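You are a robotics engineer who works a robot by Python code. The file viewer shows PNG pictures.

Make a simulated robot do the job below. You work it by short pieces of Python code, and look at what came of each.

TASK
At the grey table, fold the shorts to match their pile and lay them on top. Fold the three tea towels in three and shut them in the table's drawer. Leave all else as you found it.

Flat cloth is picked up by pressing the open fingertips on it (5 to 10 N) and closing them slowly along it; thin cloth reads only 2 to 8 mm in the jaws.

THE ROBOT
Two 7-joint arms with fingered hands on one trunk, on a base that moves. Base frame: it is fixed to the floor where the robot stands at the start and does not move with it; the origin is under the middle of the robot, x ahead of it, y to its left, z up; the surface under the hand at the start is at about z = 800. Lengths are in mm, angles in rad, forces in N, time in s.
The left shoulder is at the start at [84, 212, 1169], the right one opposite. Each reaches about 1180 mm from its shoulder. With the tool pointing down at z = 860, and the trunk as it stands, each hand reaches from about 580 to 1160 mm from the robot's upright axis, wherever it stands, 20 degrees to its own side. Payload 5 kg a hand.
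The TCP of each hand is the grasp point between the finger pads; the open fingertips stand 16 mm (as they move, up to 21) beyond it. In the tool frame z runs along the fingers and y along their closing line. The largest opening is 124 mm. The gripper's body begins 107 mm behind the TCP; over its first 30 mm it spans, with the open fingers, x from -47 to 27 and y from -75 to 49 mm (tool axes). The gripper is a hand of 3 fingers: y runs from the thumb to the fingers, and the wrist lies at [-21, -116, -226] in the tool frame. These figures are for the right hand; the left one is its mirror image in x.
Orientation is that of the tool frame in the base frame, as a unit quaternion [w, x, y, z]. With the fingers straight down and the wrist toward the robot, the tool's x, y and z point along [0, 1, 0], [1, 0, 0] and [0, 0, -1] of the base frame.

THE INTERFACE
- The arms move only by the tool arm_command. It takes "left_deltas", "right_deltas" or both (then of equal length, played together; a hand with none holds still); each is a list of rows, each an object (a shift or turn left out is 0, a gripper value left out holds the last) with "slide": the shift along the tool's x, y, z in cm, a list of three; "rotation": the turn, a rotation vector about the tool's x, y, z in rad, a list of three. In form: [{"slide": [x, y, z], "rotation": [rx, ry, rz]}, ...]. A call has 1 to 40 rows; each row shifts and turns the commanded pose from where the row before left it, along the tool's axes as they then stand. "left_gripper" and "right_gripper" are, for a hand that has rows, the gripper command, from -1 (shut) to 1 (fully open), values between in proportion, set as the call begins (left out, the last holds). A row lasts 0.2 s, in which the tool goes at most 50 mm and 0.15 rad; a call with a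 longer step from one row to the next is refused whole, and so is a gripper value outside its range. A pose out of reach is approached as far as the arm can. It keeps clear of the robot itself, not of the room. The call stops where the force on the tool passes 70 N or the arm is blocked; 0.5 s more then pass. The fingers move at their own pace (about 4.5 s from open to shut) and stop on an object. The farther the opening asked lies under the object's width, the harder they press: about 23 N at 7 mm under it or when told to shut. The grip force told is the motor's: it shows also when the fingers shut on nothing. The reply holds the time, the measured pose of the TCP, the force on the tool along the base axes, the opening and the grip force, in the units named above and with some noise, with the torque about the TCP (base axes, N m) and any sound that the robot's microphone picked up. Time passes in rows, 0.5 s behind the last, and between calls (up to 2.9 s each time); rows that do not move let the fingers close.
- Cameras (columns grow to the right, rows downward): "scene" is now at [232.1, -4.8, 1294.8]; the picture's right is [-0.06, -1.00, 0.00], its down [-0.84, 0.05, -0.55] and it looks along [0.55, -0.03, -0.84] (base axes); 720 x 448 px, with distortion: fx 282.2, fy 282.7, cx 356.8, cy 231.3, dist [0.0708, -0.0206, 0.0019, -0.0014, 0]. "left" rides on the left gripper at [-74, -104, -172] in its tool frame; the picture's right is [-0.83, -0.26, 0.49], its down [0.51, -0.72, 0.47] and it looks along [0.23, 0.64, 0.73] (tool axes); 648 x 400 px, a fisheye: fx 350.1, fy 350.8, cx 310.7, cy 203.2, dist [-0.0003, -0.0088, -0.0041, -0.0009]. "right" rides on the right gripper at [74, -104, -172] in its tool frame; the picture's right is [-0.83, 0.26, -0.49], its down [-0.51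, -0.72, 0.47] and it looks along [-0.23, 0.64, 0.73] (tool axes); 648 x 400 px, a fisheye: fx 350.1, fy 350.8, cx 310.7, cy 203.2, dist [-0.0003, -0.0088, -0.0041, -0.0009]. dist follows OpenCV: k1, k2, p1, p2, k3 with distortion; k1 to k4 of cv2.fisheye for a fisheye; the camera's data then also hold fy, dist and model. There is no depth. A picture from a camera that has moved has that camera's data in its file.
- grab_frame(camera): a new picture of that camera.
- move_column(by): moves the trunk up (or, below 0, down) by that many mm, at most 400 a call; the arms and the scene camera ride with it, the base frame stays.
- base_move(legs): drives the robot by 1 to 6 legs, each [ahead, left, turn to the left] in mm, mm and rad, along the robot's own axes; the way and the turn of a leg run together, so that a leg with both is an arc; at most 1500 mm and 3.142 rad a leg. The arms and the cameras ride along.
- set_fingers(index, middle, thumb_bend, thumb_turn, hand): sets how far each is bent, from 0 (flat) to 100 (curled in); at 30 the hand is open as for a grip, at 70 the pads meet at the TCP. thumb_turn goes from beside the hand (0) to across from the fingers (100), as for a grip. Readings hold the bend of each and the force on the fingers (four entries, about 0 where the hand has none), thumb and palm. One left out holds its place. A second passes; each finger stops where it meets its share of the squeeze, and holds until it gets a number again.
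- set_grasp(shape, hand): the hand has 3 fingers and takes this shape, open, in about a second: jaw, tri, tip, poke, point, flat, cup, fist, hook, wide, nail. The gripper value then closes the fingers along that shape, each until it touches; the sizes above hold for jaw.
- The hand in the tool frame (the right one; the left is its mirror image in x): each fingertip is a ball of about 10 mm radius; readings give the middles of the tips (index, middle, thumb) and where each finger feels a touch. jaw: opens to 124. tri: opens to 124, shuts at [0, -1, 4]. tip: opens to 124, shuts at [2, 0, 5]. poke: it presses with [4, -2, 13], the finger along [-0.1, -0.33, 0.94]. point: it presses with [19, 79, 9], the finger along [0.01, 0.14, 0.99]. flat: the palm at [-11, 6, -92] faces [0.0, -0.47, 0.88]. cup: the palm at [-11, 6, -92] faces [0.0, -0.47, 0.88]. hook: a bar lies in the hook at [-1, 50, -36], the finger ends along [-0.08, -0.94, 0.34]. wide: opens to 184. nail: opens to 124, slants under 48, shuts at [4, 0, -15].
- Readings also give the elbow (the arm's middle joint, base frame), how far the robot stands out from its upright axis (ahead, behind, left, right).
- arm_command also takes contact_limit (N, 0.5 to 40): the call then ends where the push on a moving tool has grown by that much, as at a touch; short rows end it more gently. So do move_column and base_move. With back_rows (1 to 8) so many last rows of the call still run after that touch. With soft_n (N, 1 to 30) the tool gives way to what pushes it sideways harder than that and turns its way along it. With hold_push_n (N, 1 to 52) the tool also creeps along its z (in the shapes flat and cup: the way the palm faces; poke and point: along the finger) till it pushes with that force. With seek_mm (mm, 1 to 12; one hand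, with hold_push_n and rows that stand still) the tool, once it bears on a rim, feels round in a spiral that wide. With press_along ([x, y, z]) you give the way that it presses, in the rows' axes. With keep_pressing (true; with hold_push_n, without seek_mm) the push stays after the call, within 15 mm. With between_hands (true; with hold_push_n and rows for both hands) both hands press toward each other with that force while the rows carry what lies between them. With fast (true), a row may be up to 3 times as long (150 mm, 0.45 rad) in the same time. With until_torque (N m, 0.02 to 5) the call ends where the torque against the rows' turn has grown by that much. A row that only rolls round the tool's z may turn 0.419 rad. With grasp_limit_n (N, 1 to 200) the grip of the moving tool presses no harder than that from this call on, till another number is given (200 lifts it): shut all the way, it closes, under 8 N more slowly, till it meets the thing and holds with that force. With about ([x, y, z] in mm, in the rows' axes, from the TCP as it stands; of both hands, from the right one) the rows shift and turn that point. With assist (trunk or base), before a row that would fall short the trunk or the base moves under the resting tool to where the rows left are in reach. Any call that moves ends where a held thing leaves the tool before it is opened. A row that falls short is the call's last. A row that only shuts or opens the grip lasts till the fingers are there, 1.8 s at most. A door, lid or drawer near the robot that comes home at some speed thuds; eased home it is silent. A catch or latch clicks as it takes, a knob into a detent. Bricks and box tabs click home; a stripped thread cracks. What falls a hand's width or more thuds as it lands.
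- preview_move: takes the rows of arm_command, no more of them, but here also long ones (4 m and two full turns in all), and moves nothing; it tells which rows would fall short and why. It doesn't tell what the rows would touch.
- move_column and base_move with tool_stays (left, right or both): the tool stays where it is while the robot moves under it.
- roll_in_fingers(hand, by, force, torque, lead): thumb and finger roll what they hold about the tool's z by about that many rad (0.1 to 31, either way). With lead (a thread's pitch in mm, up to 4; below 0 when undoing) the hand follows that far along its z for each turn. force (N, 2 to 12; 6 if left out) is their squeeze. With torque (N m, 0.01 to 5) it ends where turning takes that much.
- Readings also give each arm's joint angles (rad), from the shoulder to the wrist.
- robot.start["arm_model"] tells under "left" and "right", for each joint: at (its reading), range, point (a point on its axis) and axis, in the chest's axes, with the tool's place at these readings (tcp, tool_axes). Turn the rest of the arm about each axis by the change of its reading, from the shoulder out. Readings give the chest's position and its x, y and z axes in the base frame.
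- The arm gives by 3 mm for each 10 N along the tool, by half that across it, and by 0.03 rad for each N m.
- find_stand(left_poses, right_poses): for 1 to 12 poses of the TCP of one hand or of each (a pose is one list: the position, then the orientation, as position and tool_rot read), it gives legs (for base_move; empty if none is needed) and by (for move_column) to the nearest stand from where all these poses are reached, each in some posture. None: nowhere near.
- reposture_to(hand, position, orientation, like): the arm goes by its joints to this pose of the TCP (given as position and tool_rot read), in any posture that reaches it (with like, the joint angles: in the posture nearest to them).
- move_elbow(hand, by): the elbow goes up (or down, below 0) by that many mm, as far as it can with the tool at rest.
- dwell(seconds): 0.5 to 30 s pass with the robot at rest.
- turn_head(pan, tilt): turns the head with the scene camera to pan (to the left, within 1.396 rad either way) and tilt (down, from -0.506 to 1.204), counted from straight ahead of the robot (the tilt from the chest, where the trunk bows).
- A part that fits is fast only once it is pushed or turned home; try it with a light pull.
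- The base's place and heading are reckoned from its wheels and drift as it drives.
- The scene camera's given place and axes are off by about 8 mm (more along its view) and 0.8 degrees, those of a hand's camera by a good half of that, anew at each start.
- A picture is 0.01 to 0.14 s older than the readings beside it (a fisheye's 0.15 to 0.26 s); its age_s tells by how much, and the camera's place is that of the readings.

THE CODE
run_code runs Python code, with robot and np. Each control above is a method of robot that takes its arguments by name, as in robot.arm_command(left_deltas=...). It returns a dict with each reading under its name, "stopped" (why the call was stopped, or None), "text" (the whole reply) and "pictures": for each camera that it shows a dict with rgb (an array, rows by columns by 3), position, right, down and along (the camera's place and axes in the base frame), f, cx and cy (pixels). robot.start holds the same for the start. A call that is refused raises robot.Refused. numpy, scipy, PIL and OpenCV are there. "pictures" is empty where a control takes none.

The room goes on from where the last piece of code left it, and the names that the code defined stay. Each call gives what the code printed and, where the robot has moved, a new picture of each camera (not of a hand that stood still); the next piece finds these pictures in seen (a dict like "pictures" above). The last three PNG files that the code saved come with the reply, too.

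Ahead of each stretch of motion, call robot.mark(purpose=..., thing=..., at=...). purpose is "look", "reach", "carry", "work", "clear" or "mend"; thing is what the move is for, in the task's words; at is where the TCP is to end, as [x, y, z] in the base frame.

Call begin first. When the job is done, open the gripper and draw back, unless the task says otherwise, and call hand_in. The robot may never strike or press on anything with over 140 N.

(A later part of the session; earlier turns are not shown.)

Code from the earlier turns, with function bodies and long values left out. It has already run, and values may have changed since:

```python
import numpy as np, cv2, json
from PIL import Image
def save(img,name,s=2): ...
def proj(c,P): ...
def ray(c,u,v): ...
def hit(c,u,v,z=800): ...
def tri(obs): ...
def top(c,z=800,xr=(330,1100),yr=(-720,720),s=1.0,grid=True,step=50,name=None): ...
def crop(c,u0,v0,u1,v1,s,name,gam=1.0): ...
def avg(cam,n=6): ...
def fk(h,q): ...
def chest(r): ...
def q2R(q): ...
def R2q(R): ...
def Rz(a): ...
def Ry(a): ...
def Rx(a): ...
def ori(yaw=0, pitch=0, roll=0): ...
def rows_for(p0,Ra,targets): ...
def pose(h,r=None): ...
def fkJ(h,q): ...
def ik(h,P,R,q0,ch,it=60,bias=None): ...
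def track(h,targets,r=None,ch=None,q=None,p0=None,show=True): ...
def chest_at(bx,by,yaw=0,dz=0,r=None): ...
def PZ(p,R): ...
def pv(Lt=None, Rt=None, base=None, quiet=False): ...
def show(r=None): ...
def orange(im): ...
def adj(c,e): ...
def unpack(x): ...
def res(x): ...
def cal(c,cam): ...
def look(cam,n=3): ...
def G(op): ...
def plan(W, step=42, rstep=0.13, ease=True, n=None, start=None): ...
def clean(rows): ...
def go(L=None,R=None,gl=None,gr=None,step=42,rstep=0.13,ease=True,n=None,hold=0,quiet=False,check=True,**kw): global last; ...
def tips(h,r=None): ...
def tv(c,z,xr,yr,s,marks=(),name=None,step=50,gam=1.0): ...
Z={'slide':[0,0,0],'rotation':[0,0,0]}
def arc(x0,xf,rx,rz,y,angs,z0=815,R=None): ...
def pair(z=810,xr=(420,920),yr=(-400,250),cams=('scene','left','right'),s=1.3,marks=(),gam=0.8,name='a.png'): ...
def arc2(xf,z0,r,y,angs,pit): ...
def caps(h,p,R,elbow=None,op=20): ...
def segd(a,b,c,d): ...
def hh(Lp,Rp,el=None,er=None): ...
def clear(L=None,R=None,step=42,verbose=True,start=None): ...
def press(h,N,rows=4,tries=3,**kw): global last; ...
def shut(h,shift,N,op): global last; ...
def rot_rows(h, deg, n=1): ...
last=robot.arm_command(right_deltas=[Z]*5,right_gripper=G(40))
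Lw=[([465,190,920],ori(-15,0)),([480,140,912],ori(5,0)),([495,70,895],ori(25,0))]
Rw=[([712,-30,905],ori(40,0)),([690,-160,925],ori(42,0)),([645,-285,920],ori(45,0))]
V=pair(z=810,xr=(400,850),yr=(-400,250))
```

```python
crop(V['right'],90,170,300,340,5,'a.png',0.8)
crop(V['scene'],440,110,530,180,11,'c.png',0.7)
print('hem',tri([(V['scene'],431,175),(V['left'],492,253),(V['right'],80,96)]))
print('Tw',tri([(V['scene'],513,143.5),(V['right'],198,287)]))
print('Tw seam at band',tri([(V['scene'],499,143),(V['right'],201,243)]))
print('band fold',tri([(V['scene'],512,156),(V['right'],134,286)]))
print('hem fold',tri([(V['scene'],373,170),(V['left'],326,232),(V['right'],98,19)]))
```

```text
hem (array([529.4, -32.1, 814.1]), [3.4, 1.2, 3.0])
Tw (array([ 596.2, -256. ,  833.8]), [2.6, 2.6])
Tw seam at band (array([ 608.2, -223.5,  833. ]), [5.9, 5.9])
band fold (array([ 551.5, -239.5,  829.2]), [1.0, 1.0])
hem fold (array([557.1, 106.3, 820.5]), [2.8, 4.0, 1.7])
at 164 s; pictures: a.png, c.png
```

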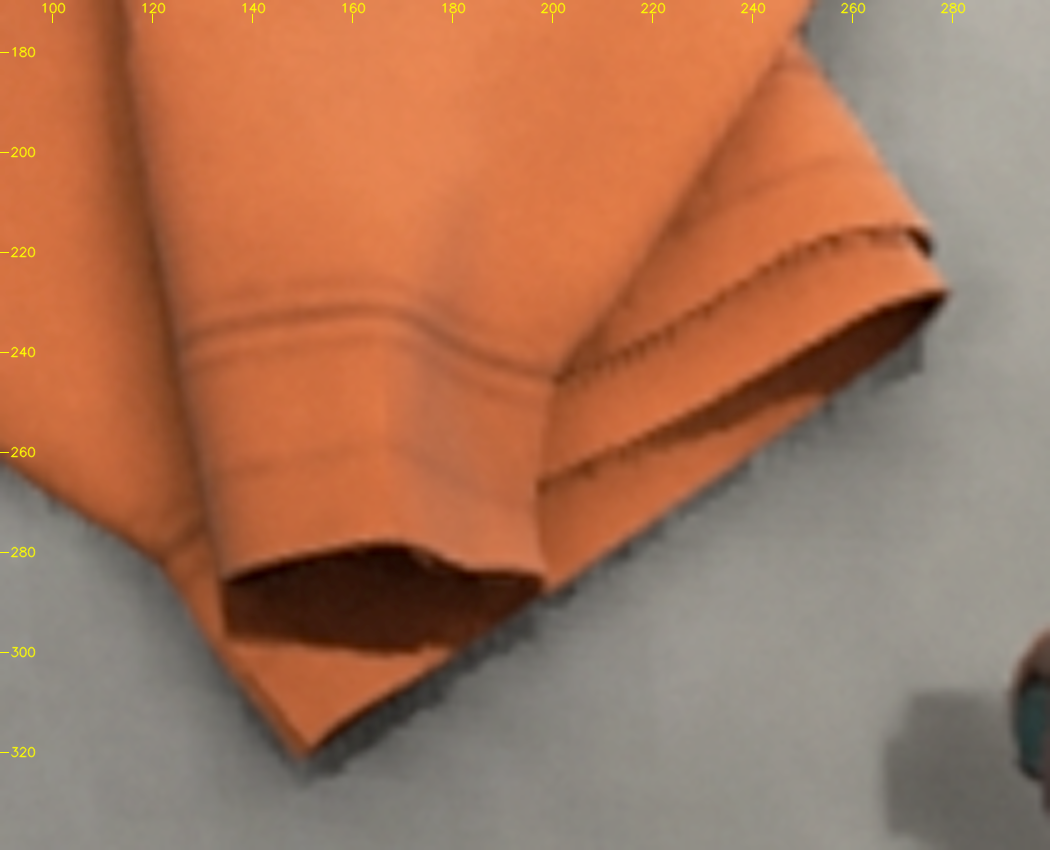

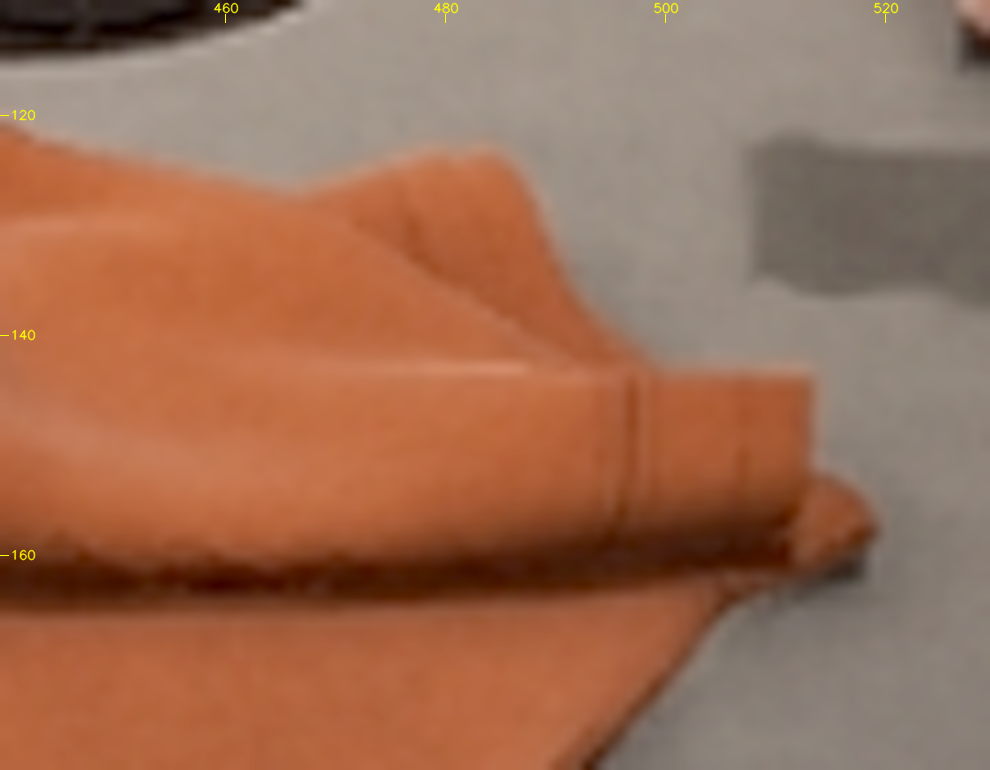

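```python
def balance(h,N,bias=0.0,half=24,tries=3):
    # press with N and trim the pitch till thumb and fingers share the load; bias>0: more on the fingers
    global last
    f=press(h,N)
    for i in range(tries):
        R=pose(h)[1]; tq=np.dot(last[h+'_torque'],R[:,0]); f=-np.dot(last[h+'_contact_force'],R[:,2])
        arm=-tq/max(f,1)*1000/half   # +1 all on fingers, -1 all on thumb
        print('  load share',round(arm,2),'F',round(f,1))
        if abs(arm-bias)<0.55: break
        d=np.clip((arm-bias)*1.6*24/half,-2,2)
        last=robot.arm_command(**{h+'_deltas':rot_rows(h,d)+[Z]*2},hold_push_n=N)
    print(tips(h))
robot.mark(purpose='mend',thing='the shorts',at=[553,-11,817])
Lw=[([540,5,875],ori(65,0)),([553,-11,840],ori(82,1)),([553,-11,822],ori(82,1))]
clear(Lw); go(L=Lw,step=26)
balance('left',5)
```

```text
hand-hand min (83, 'wrist/cam') at row 9 of 10 end (88, 'wrist/cam')
rows 10
t 166.6 stopped None base [-200.9, 211.0, -0.002] chest [-133.5, 208.1, 1179.0] out [920.0, 280.0, 290.0, 690.0]
  left [553.0, -10.5, 822.7] F [0.7, -0.3, 2.2] open 26.8 gf 0.0 ff [0.0, 0.0, 0.1, 0.0, 0.0, 0.0] elbow [336.9, 272.1, 1117.1] q [2.026, -0.237, -1.723, 0.99, 1.239, -2.002, 2.627]
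  right [645.4, -285.2, 919.3] F [-0.1, 0.2, -0.2] open 31.5 gf 0.0 ff [0.0, 0.0, 0.0, 0.1, 0.0, 0.0] elbow [166.2, -345.9, 988.1] q [1.459, 0.824, -0.358, 1.23, 1.328, -1.511, -0.723]
  >> ["left joints allow a turn about the tool's z of: [4.712, -0.524]"]
press left F [-0.2, -0.7, 3.8] T [0.06, -0.06, -0.02] ff [0.0, 0.0, 0.1, 0.0, 0.0, 0.0] z 821.5
  load share 0.74 F 3.8
  load share 0.67 F 3.3
  load share 0.78 F 4.1
[[564.4  11.5 816.2]
 [541.4  13.4 815.9]
 [549.7 -34.1 814.9]]
at 171 s; pictures: scene, left
```

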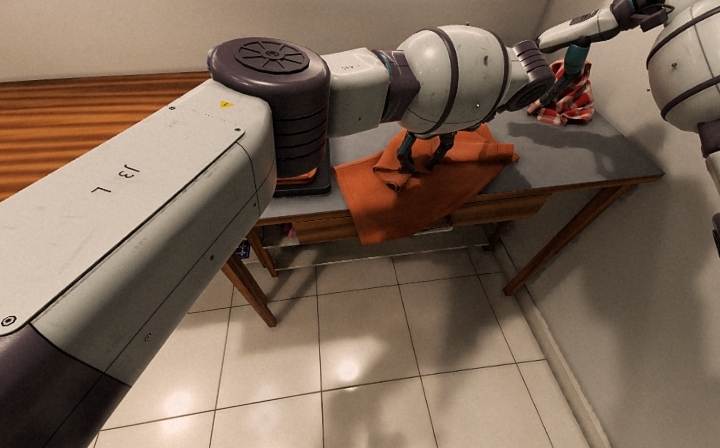

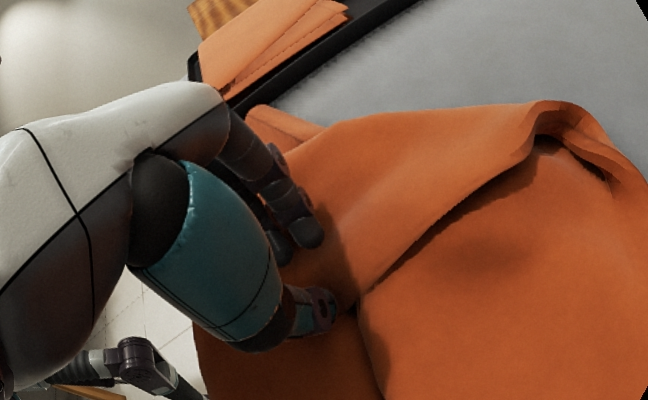

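```python
shut('left',12,4,27)
go(L=[([553,0,870],ori(78,2))],step=22)
```

```text
shut left [555.1, 1.0, 821.3] open 0.0 gf 22.9 F [0.6, -0.1, 3.6]
rows 4
t 174.1 stopped None base [-201.0, 210.9, -0.002] chest [-133.3, 208.1, 1178.1] out [920.0, 280.0, 290.0, 690.0]
  left [553.7, 0.3, 868.9] F [0.0, -0.2, -0.3] open 0.0 gf 23.5 ff [0.0, 0.1, 0.0, 0.1, 0.0, 0.0] elbow [346.0, 290.0, 1156.0] q [2.117, -0.199, -1.744, 1.077, 1.3, -2.012, 2.587]
  right [645.4, -285.3, 919.2] F [-0.2, 0.1, -0.4] open 31.5 gf 0.0 ff [0.0, 0.1, 0.0, 0.0, 0.0, 0.0] elbow [167.1, -346.0, 986.9] q [1.461, 0.824, -0.358, 1.23, 1.328, -1.513, -0.723]
  >> ["left joints allow a turn about the tool's z of: [5.236, -0.524]"]
at 174 s; pictures: scene, left
```

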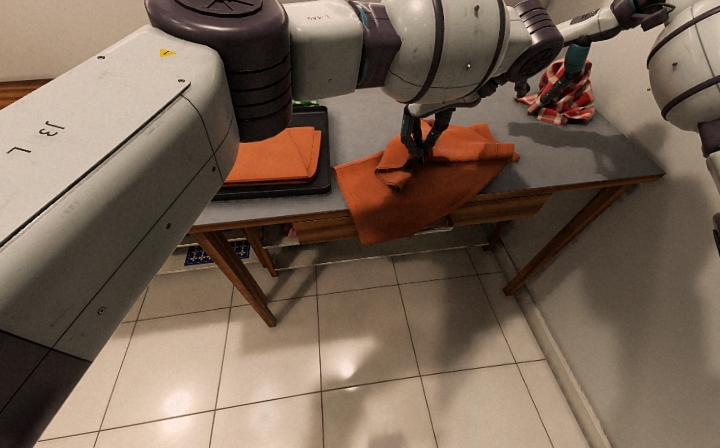

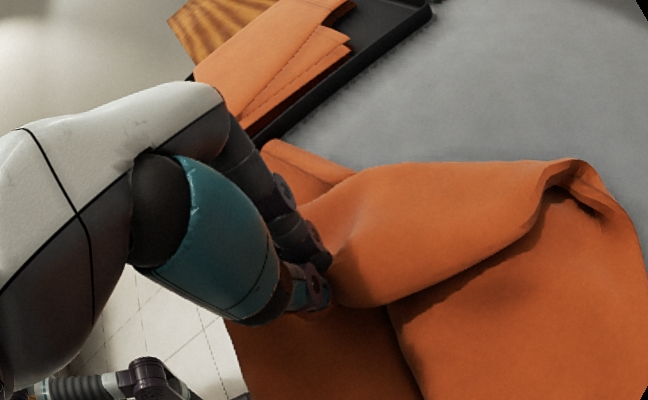

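```python
Lw=[([545,70,960],ori(50,0)),([550,178,1045],ori(18,0))]
clear(Lw); go(L=Lw,step=32)
V=pair(z=810,xr=(400,850),yr=(-400,250))
```

```text
hand-hand min (101, 'wrist/cam') at row 1 of 10 end (343, 'cam/cam')
rows 10
t 176.6 stopped None base [-201.0, 210.9, -0.002] chest [-133.1, 207.3, 1179.3] out [920.0, 280.0, 460.0, 690.0]
  left [549.7, 178.9, 1044.0] F [12.9, -3.7, -3.0] open 0.0 gf 22.8 ff [0.0, 0.0, 0.0, 0.0, 0.0, 0.1] elbow [310.1, 590.0, 1308.0] q [2.457, 0.436, -1.749, 1.85, 1.203, -1.545, 1.728]
  right [645.7, -285.5, 918.5] F [-0.1, 0.1, -0.3] open 31.5 gf 0.0 ff [0.1, 0.1, 0.1, 0.1, 0.0, 0.1] elbow [165.9, -345.8, 988.2] q [1.459, 0.824, -0.358, 1.23, 1.328, -1.511, -0.724]
  >> ["left joints allow a turn about the tool's z of: [4.189, -1.92]"]
at 178 s; pictures: scene, left, a.png
```

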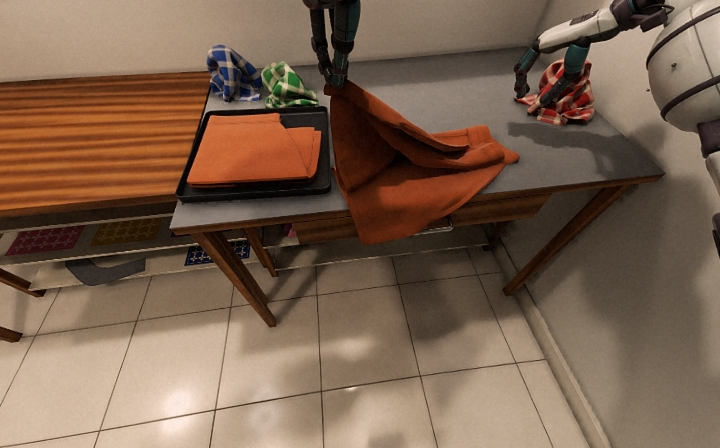

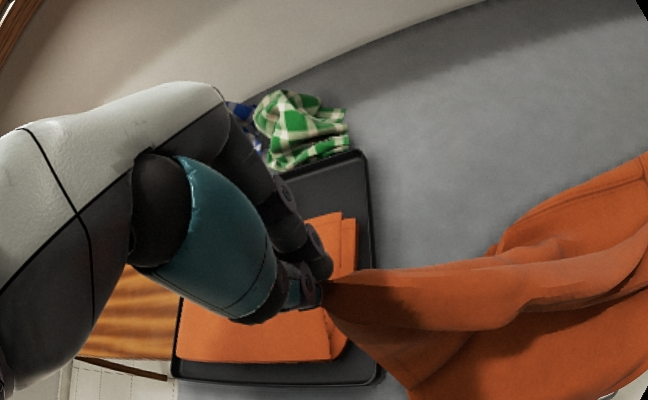

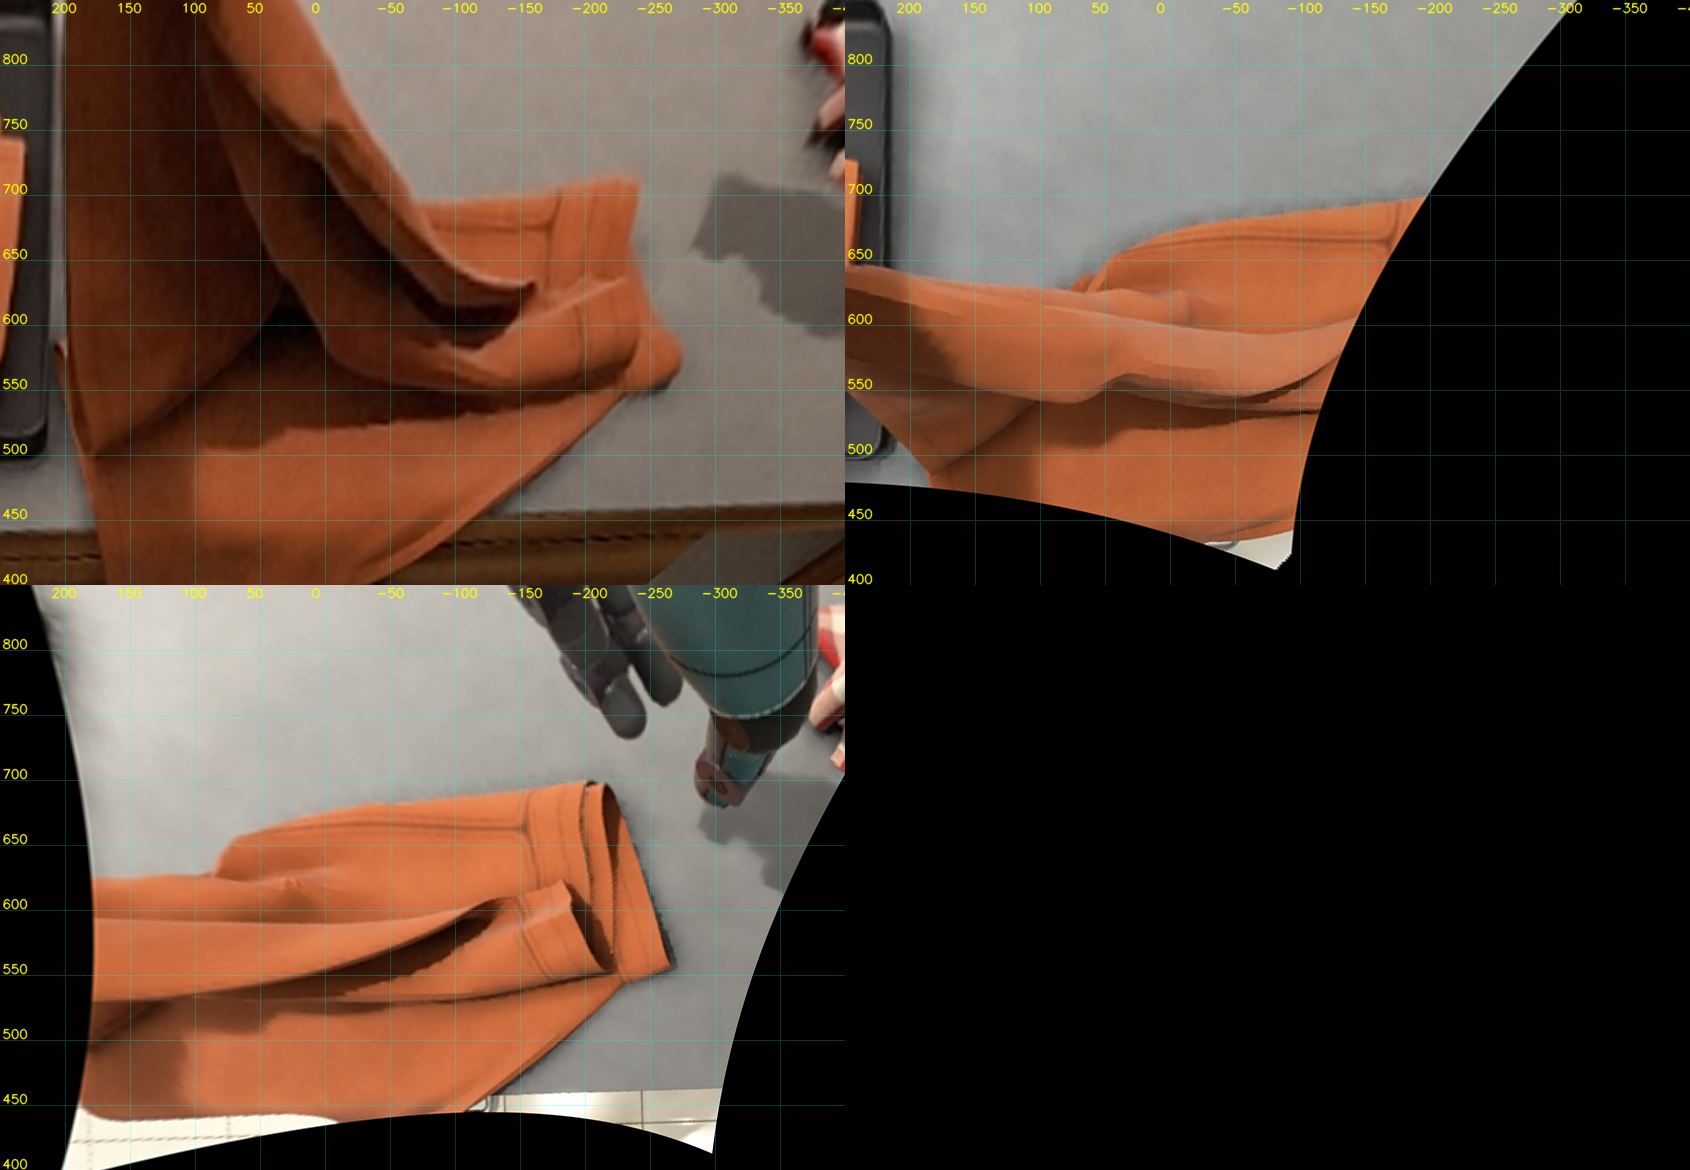

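```python
last=robot.dwell(seconds=0.6); show(); print(last['left_torque'])
V={c:look(c) for c in ('scene','left','right')}
crop(V['right'],90,150,300,340,5,'a.png',0.8)
crop(V['scene'],420,110,530,180,11,'c.png',0.7)
```

```text
t 178.3 stopped None base [-200.9, 210.9, -0.002] chest [-133.3, 207.8, 1179.4] out [920.0, 280.0, 460.0, 690.0]
  left [549.8, 178.6, 1043.7] F [0.0, -0.4, -0.8] open 0.0 gf 23.4 ff [0.0, 0.0, 0.0, 0.0, 0.1, 0.0] elbow [310.9, 589.0, 1308.0] q [2.457, 0.435, -1.747, 1.845, 1.206, -1.545, 1.728]
  right [645.5, -285.1, 918.9] F [-0.1, 0.1, -0.5] open 31.5 gf 0.0 ff [0.1, 0.0, 0.1, 0.1, 0.1, 0.0] elbow [165.9, -345.8, 988.2] q [1.459, 0.824, -0.358, 1.23, 1.328, -1.511, -0.723]
[0.01, -0.03, -0.01]
at 178 s; pictures: scene, a.png, c.png
```

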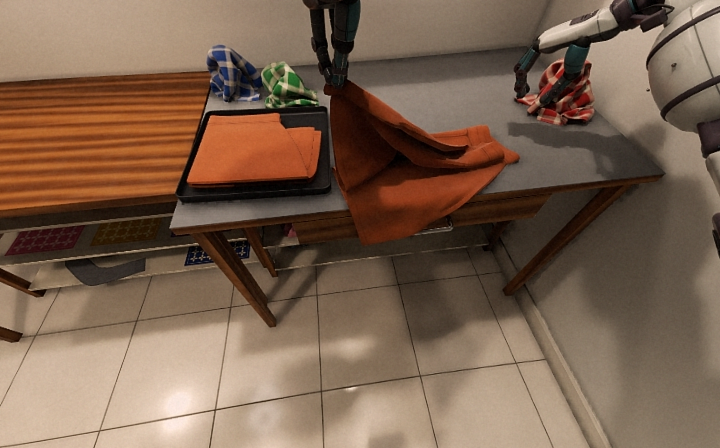

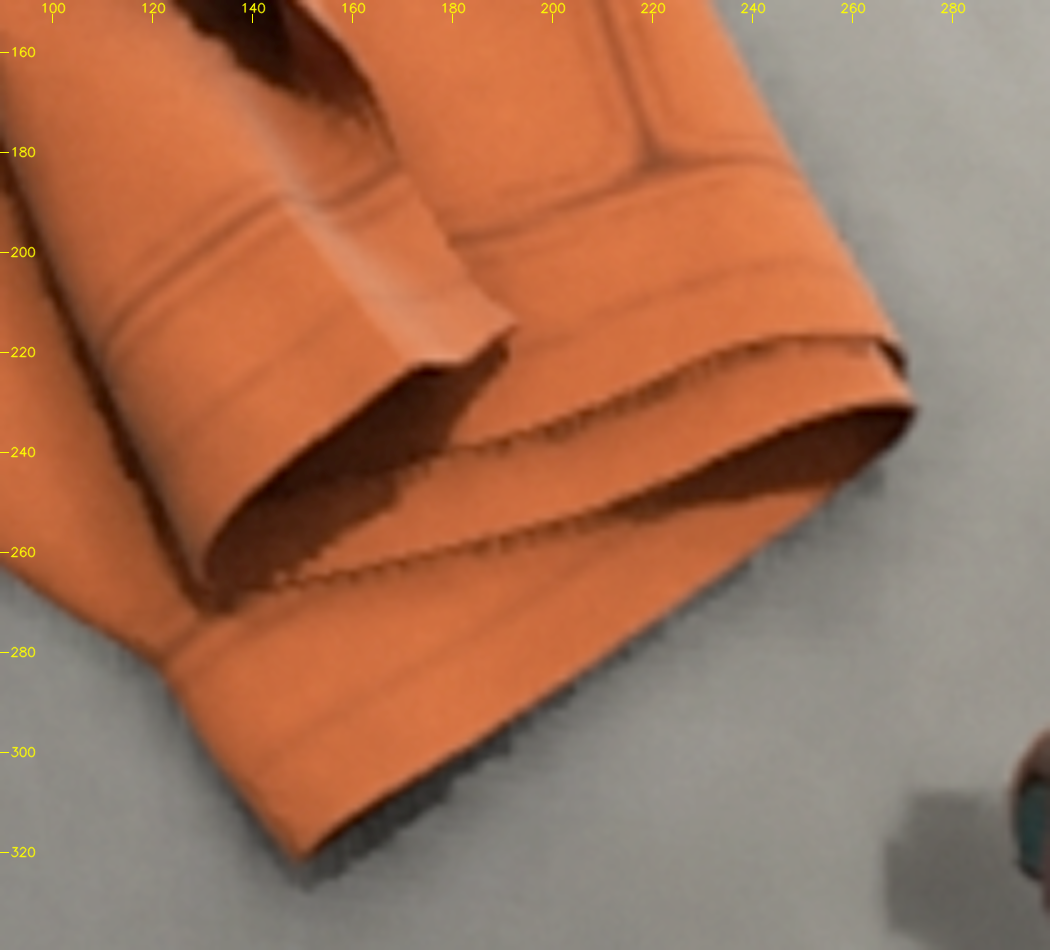

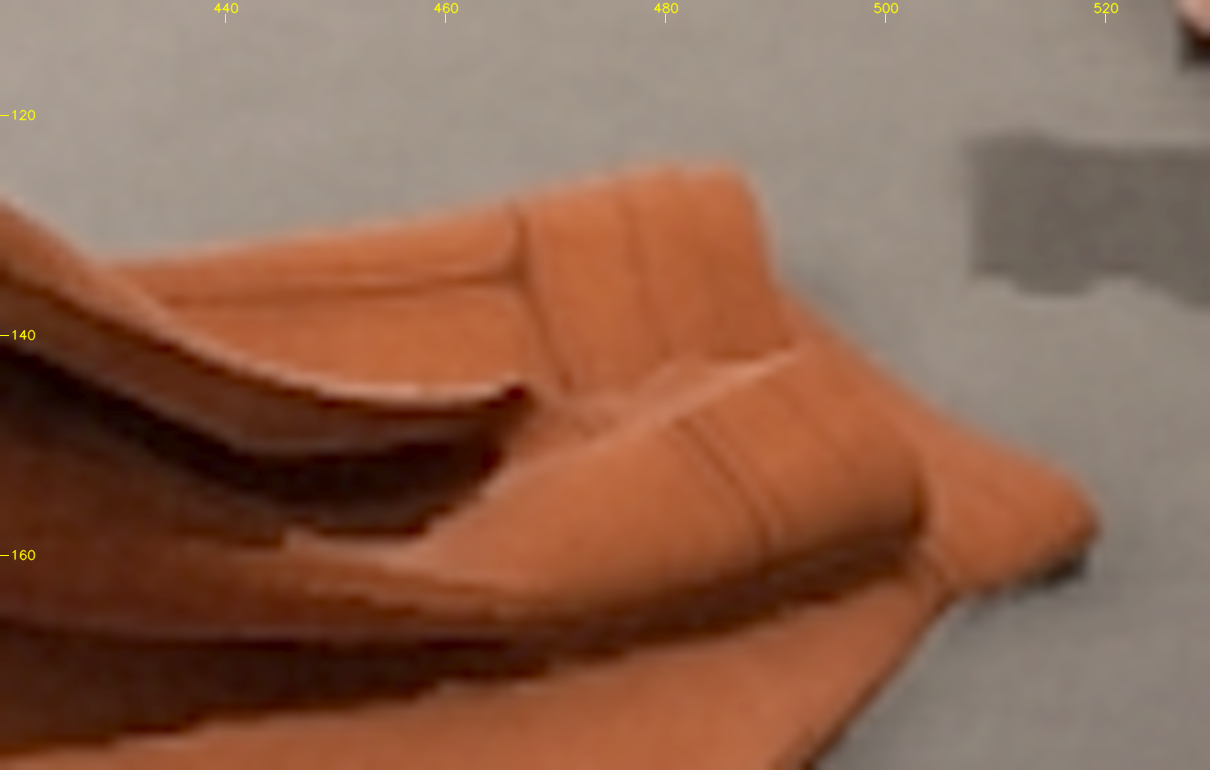

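```python
def epi(cA,ptsA,cB,box,s,name,zs=range(800,901,10),gam=0.8):
    u0,v0,u1,v1=box; im=cv2.resize((255*(cB['rgb'][v0:v1,u0:u1]/255.)**gam).astype(np.uint8),None,fx=s,fy=s,interpolation=cv2.INTER_CUBIC)
    cols=[(0,255,0),(0,255,255),(255,0,255),(0,0,255),(255,255,255),(255,255,0)]
    for k,(u,v) in enumerate(ptsA):
        for z in zs:
            q=(proj(cB,hit(cA,u,v,z))-[u0-.5,v0-.5])*s
            cv2.circle(im,(int(q[0]),int(q[1])),2,cols[k%6],-1)
            if z%20==0: cv2.putText(im,str(z),(int(q[0])+3,int(q[1])-3),0,0.36,cols[k%6],1,cv2.LINE_AA)
    Image.fromarray(im).save(name)
epi(V['scene'],[(467,145),(455,146),(443,143),(431,136),(491,141.5)],V['right'],(70,60,260,280),5,'a.png')
```

```text
at 178 s; pictures: a.png
```

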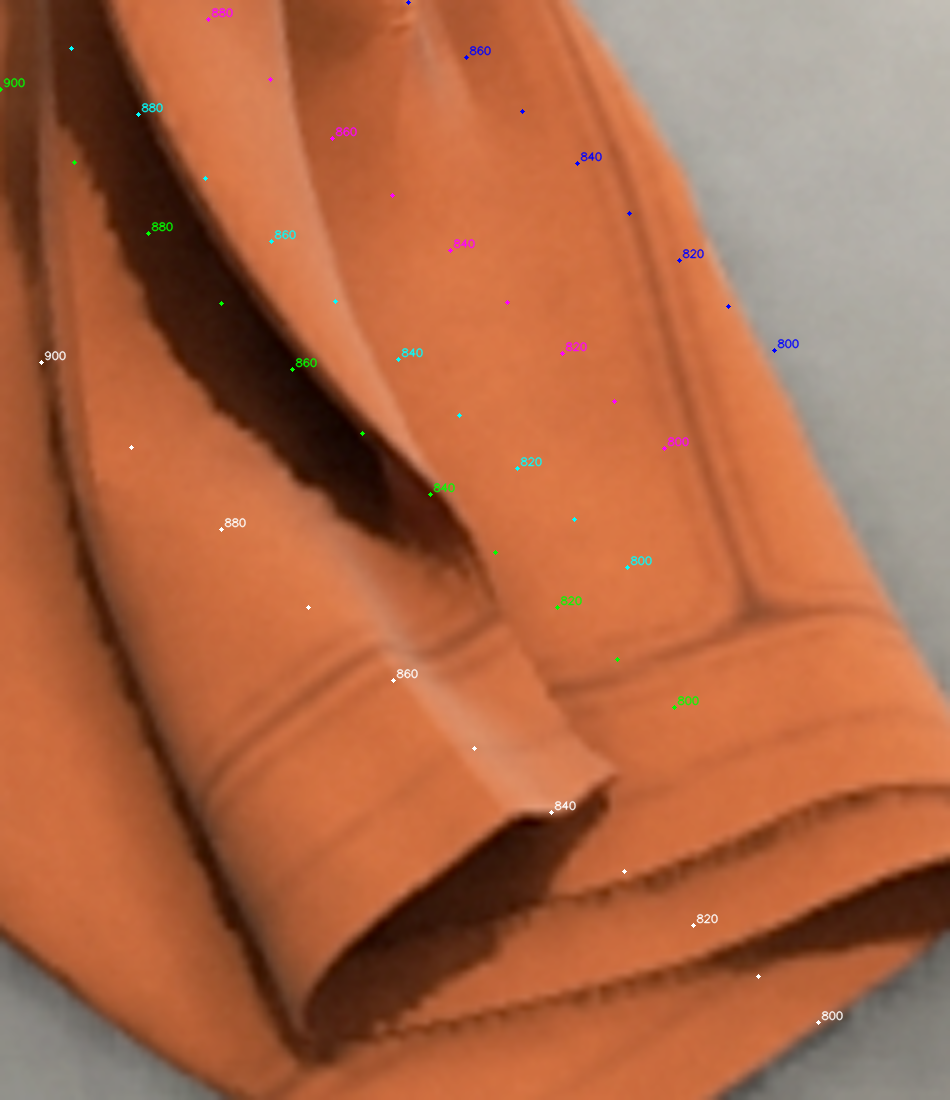

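```python
print(hit(V['scene'],467,145,838),hit(V['scene'],455,146,851),hit(V['scene'],491,141.5,840))
c=hit(V['scene'],463,145.5,843); print(c)
robot.mark(purpose='mend',thing='the shorts',at=[float(c[0]),float(c[1]),838])
Rw=[([c[0]+8,c[1]-50,900],ori(25,0)),([c[0]+1,c[1],870],ori(14,0))]
clear(None,Rw); go(R=Rw,gr=G(28),step=30)
V={c_:look(c_) for c_ in ('scene','left','right')}
a=tv(V['scene'],840,(500,680),(-230,-10),3.5,tips('right'),gam=0.7); b=tv(V['right'],840,(500,680),(-230,-10),3.5,tips('right'),gam=0.7)
Image.fromarray(np.hstack([a,b])).save('a.png')
```

```text
[ 596.7 -138.8  838. ] [580.6 -99.6 851. ] [ 599.9 -200.5  840. ]
[ 589.9 -124.9  843. ]
hand-hand min (171, 'cam/cam') at row 6 of 6 end (171, 'cam/cam')
rows 8
t 180.2 stopped None base [-201.0, 210.9, -0.002] chest [-133.3, 208.2, 1179.7] out [870.0, 280.0, 460.0, 640.0]
  left [549.8, 178.7, 1043.7] F [0.1, -0.5, -0.7] open 0.0 gf 23.0 ff [0.1, 0.0, 0.1, 0.0, 0.1, 0.0] elbow [311.1, 587.9, 1308.0] q [2.457, 0.435, -1.749, 1.845, 1.206, -1.545, 1.728]
  right [590.3, -124.5, 869.9] F [-0.1, 0.1, -0.5] open 28.5 gf 0.1 ff [0.0, 0.0, 0.0, 0.1, 0.0, 0.0] elbow [115.2, -337.2, 913.0] q [1.197, 0.799, -0.394, 1.803, 0.866, -1.414, 0.227]
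  >> ["right joints allow a turn about the tool's z of: [1.222, -3.316]"]
at 180 s; pictures: scene, right, a.png
```

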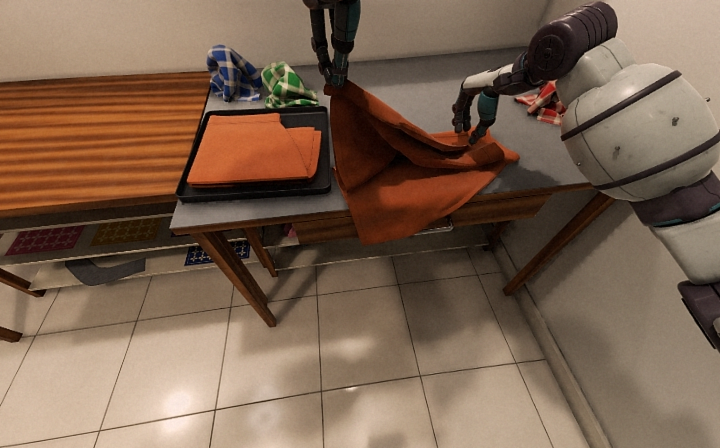

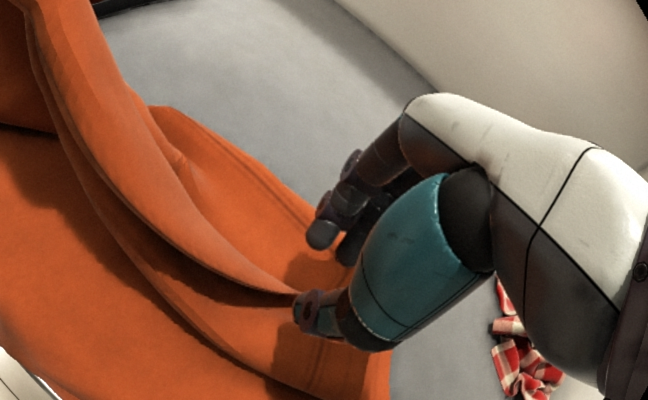

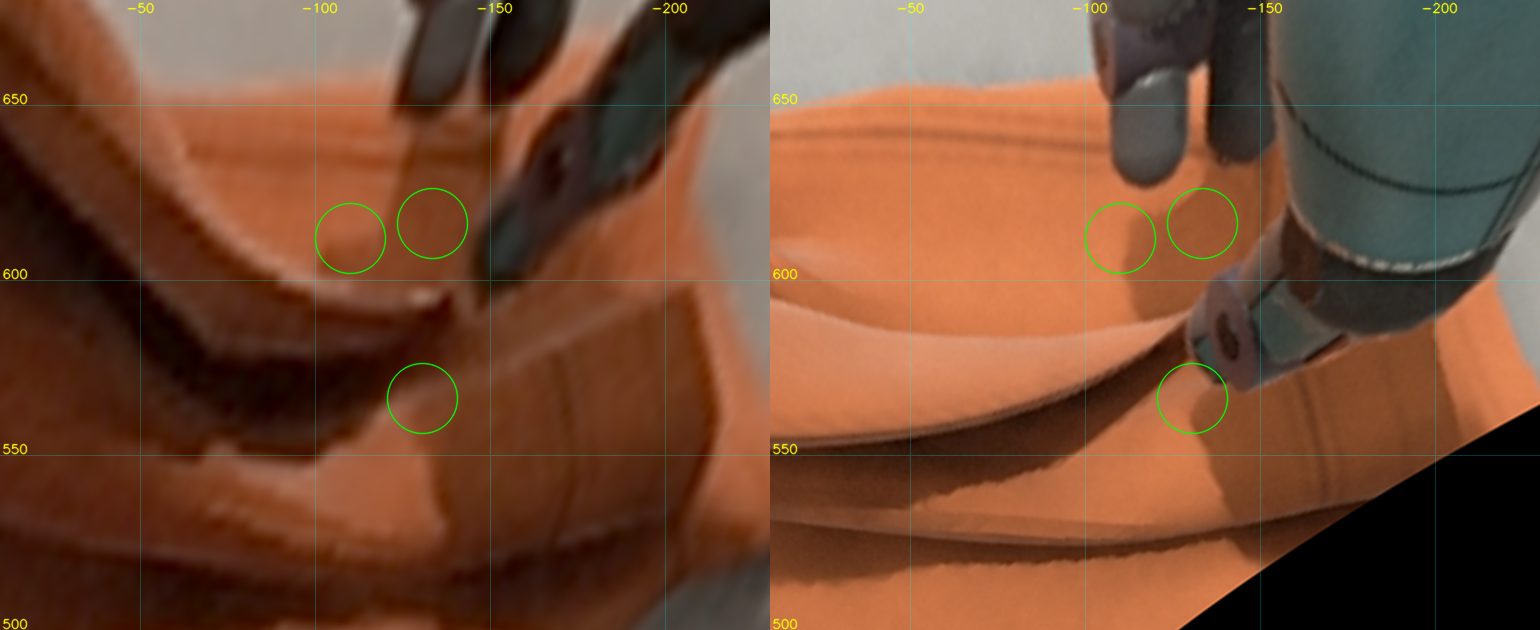

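```python
go(R=[([589,-126,835],ori(14,0))],step=14,quiet=True)
last=robot.arm_command(right_deltas=[Z]*7,right_gripper=-1)
Lw=[([560,182,1052],ori(18,0)),([572,190,1058],ori(18,0))];Rw=[([600,-140,890],ori(16,0)),([665,-165,965],ori(20,0))]
clear(Lw,Rw); go(L=Lw,R=Rw,step=26)
V=pair(z=810,xr=(400,850),yr=(-400,250))
crop(V['scene'],320,50,560,260,5,'c.png',0.6)
```

```text
hand-hand min (170, 'cam/cam') at row 4 of 6 end (177, 'cam/cam')
rows 8
t 186.7 stopped None base [-201.0, 210.9, -0.002] chest [-133.3, 208.2, 1179.7] out [930.0, 280.0, 460.0, 620.0]
  left [571.9, 189.4, 1058.1] F [0.1, -0.9, -0.6] open 0.0 gf 22.5 ff [0.1, 0.0, 0.0, 0.0, 0.0, 0.0] elbow [309.0, 592.8, 1309.0] q [2.459, 0.443, -1.735, 1.792, 1.211, -1.534, 1.665]
  right [664.7, -165.2, 965.0] F [-0.2, 0.7, -0.6] open 0.0 gf 23.6 ff [0.0, 0.0, 0.1, 0.1, 0.1, 0.0] elbow [188.1, -318.0, 970.9] q [1.461, 0.744, -0.41, 1.527, 0.991, -1.484, -0.021]
  >> ["left joints allow a turn about the tool's z of: [4.014, -1.92]", "right joints allow a turn about the tool's z of: [1.396, -1.92]"]
at 188 s; pictures: scene, right, left, a.png, c.png
```

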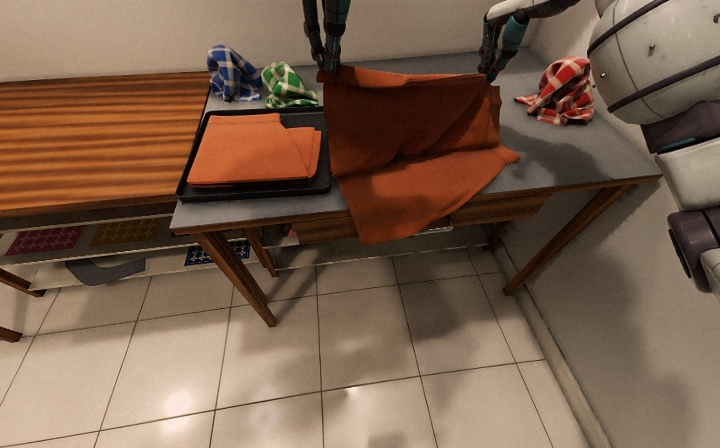

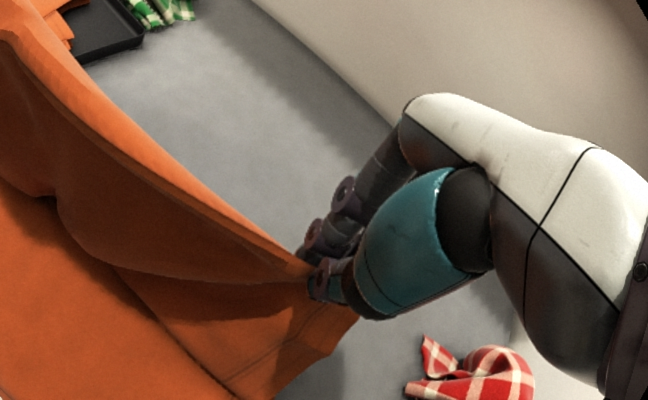

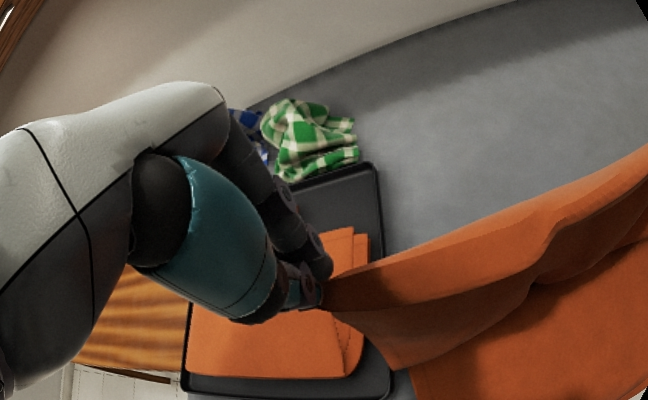

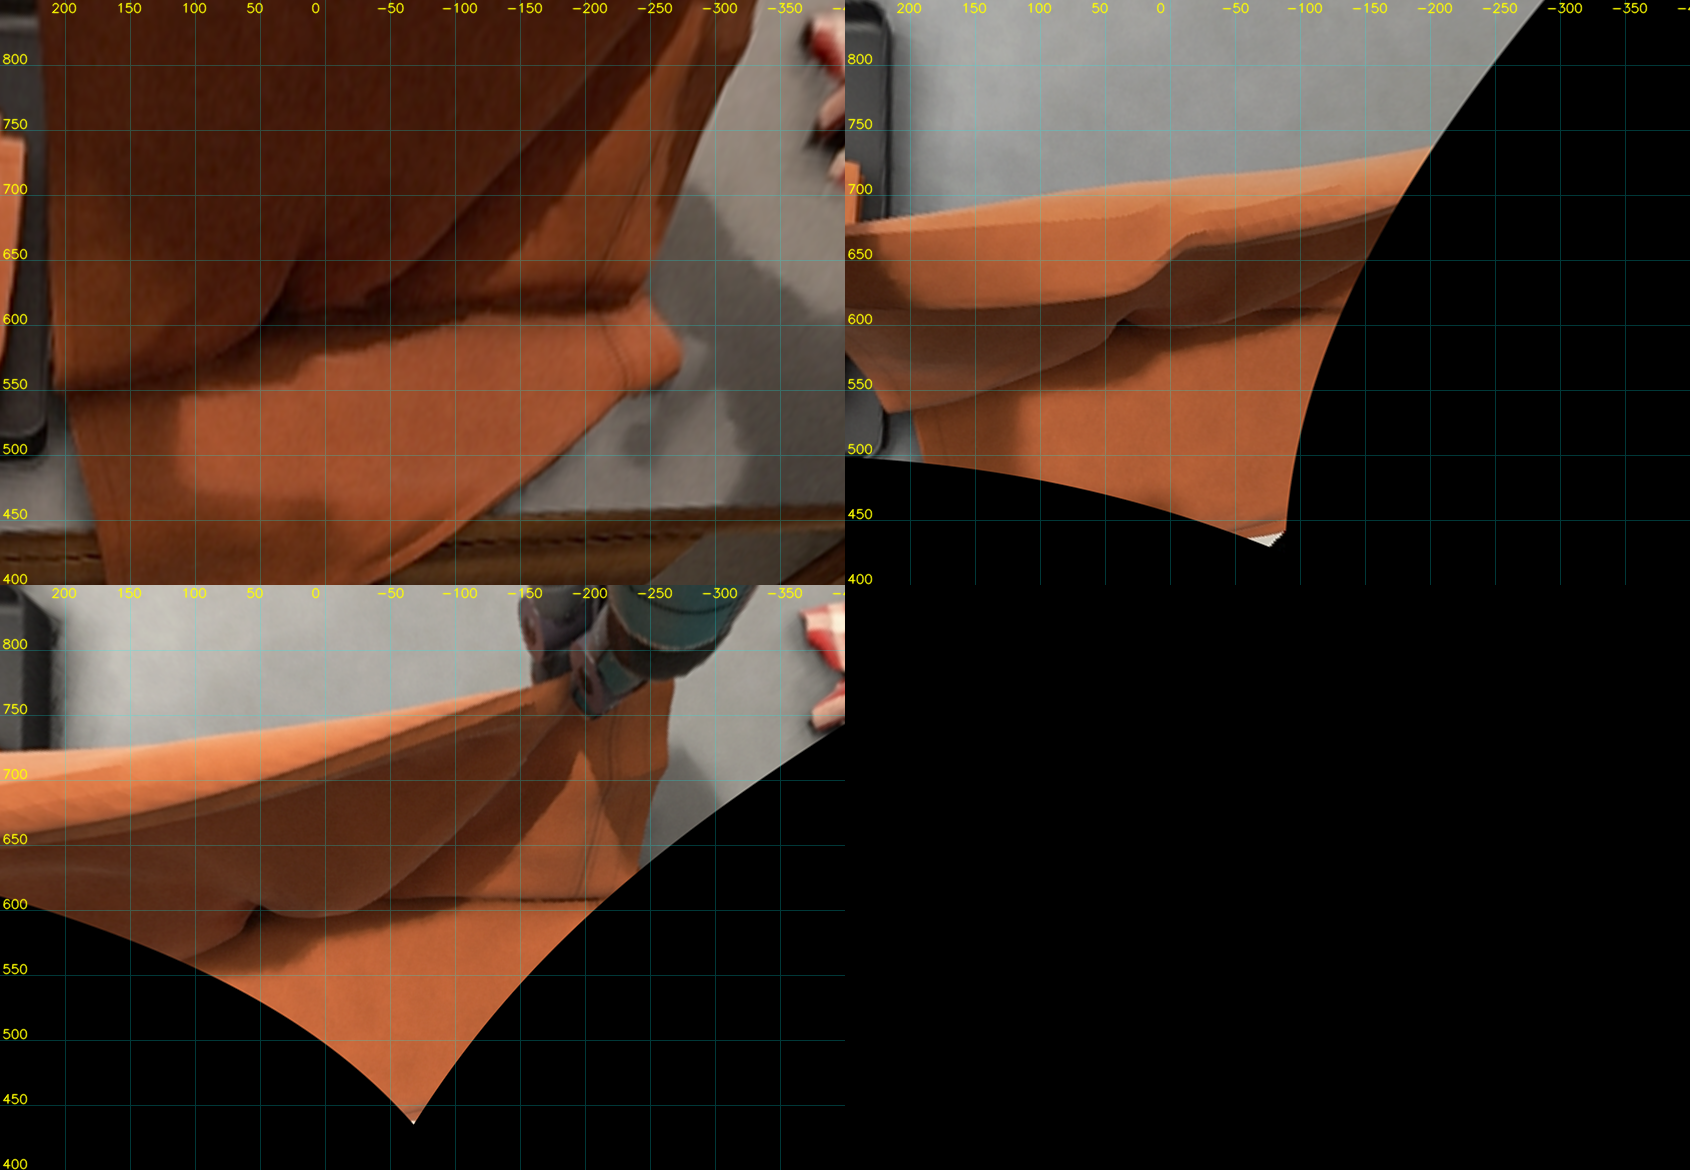

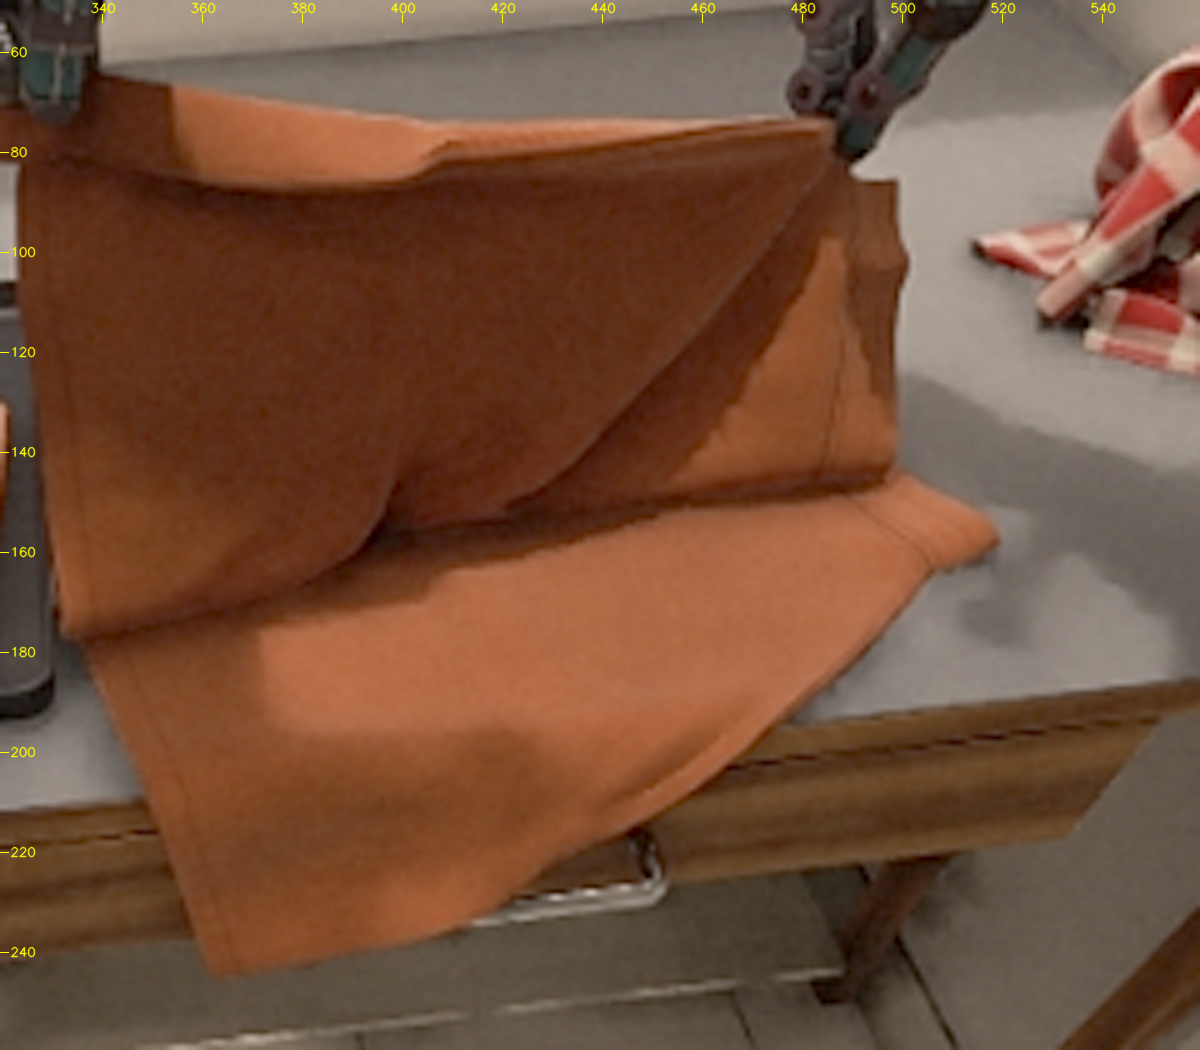

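```python
show()
cs=look('scene'); cl=look('left'); cr=look('right')
crop(cs,0,0,720,448,2,'a.png')
crop(cl,0,0,648,400,2,'b.png')
crop(cr,0,0,648,400,2,'c.png')
```

```text
t 186.7 stopped None base [-201.0, 210.9, -0.002] chest [-133.3, 208.2, 1179.7] out [930.0, 280.0, 460.0, 620.0]
  left [571.9, 189.4, 1058.1] F [0.1, -0.9, -0.6] open 0.0 gf 22.5 ff [0.1, 0.0, 0.0, 0.0, 0.0, 0.0] elbow [309.0, 592.8, 1309.0] q [2.459, 0.443, -1.735, 1.792, 1.211, -1.534, 1.665]
  right [664.7, -165.2, 965.0] F [-0.2, 0.7, -0.6] open 0.0 gf 23.6 ff [0.0, 0.0, 0.1, 0.1, 0.1, 0.0] elbow [188.1, -318.0, 970.9] q [1.461, 0.744, -0.41, 1.527, 0.991, -1.484, -0.021]
  >> ["left joints allow a turn about the tool's z of: [4.014, -1.92]", "right joints allow a turn about the tool's z of: [1.396, -1.92]"]
at 188 s; pictures: a.png, b.png, c.png
```

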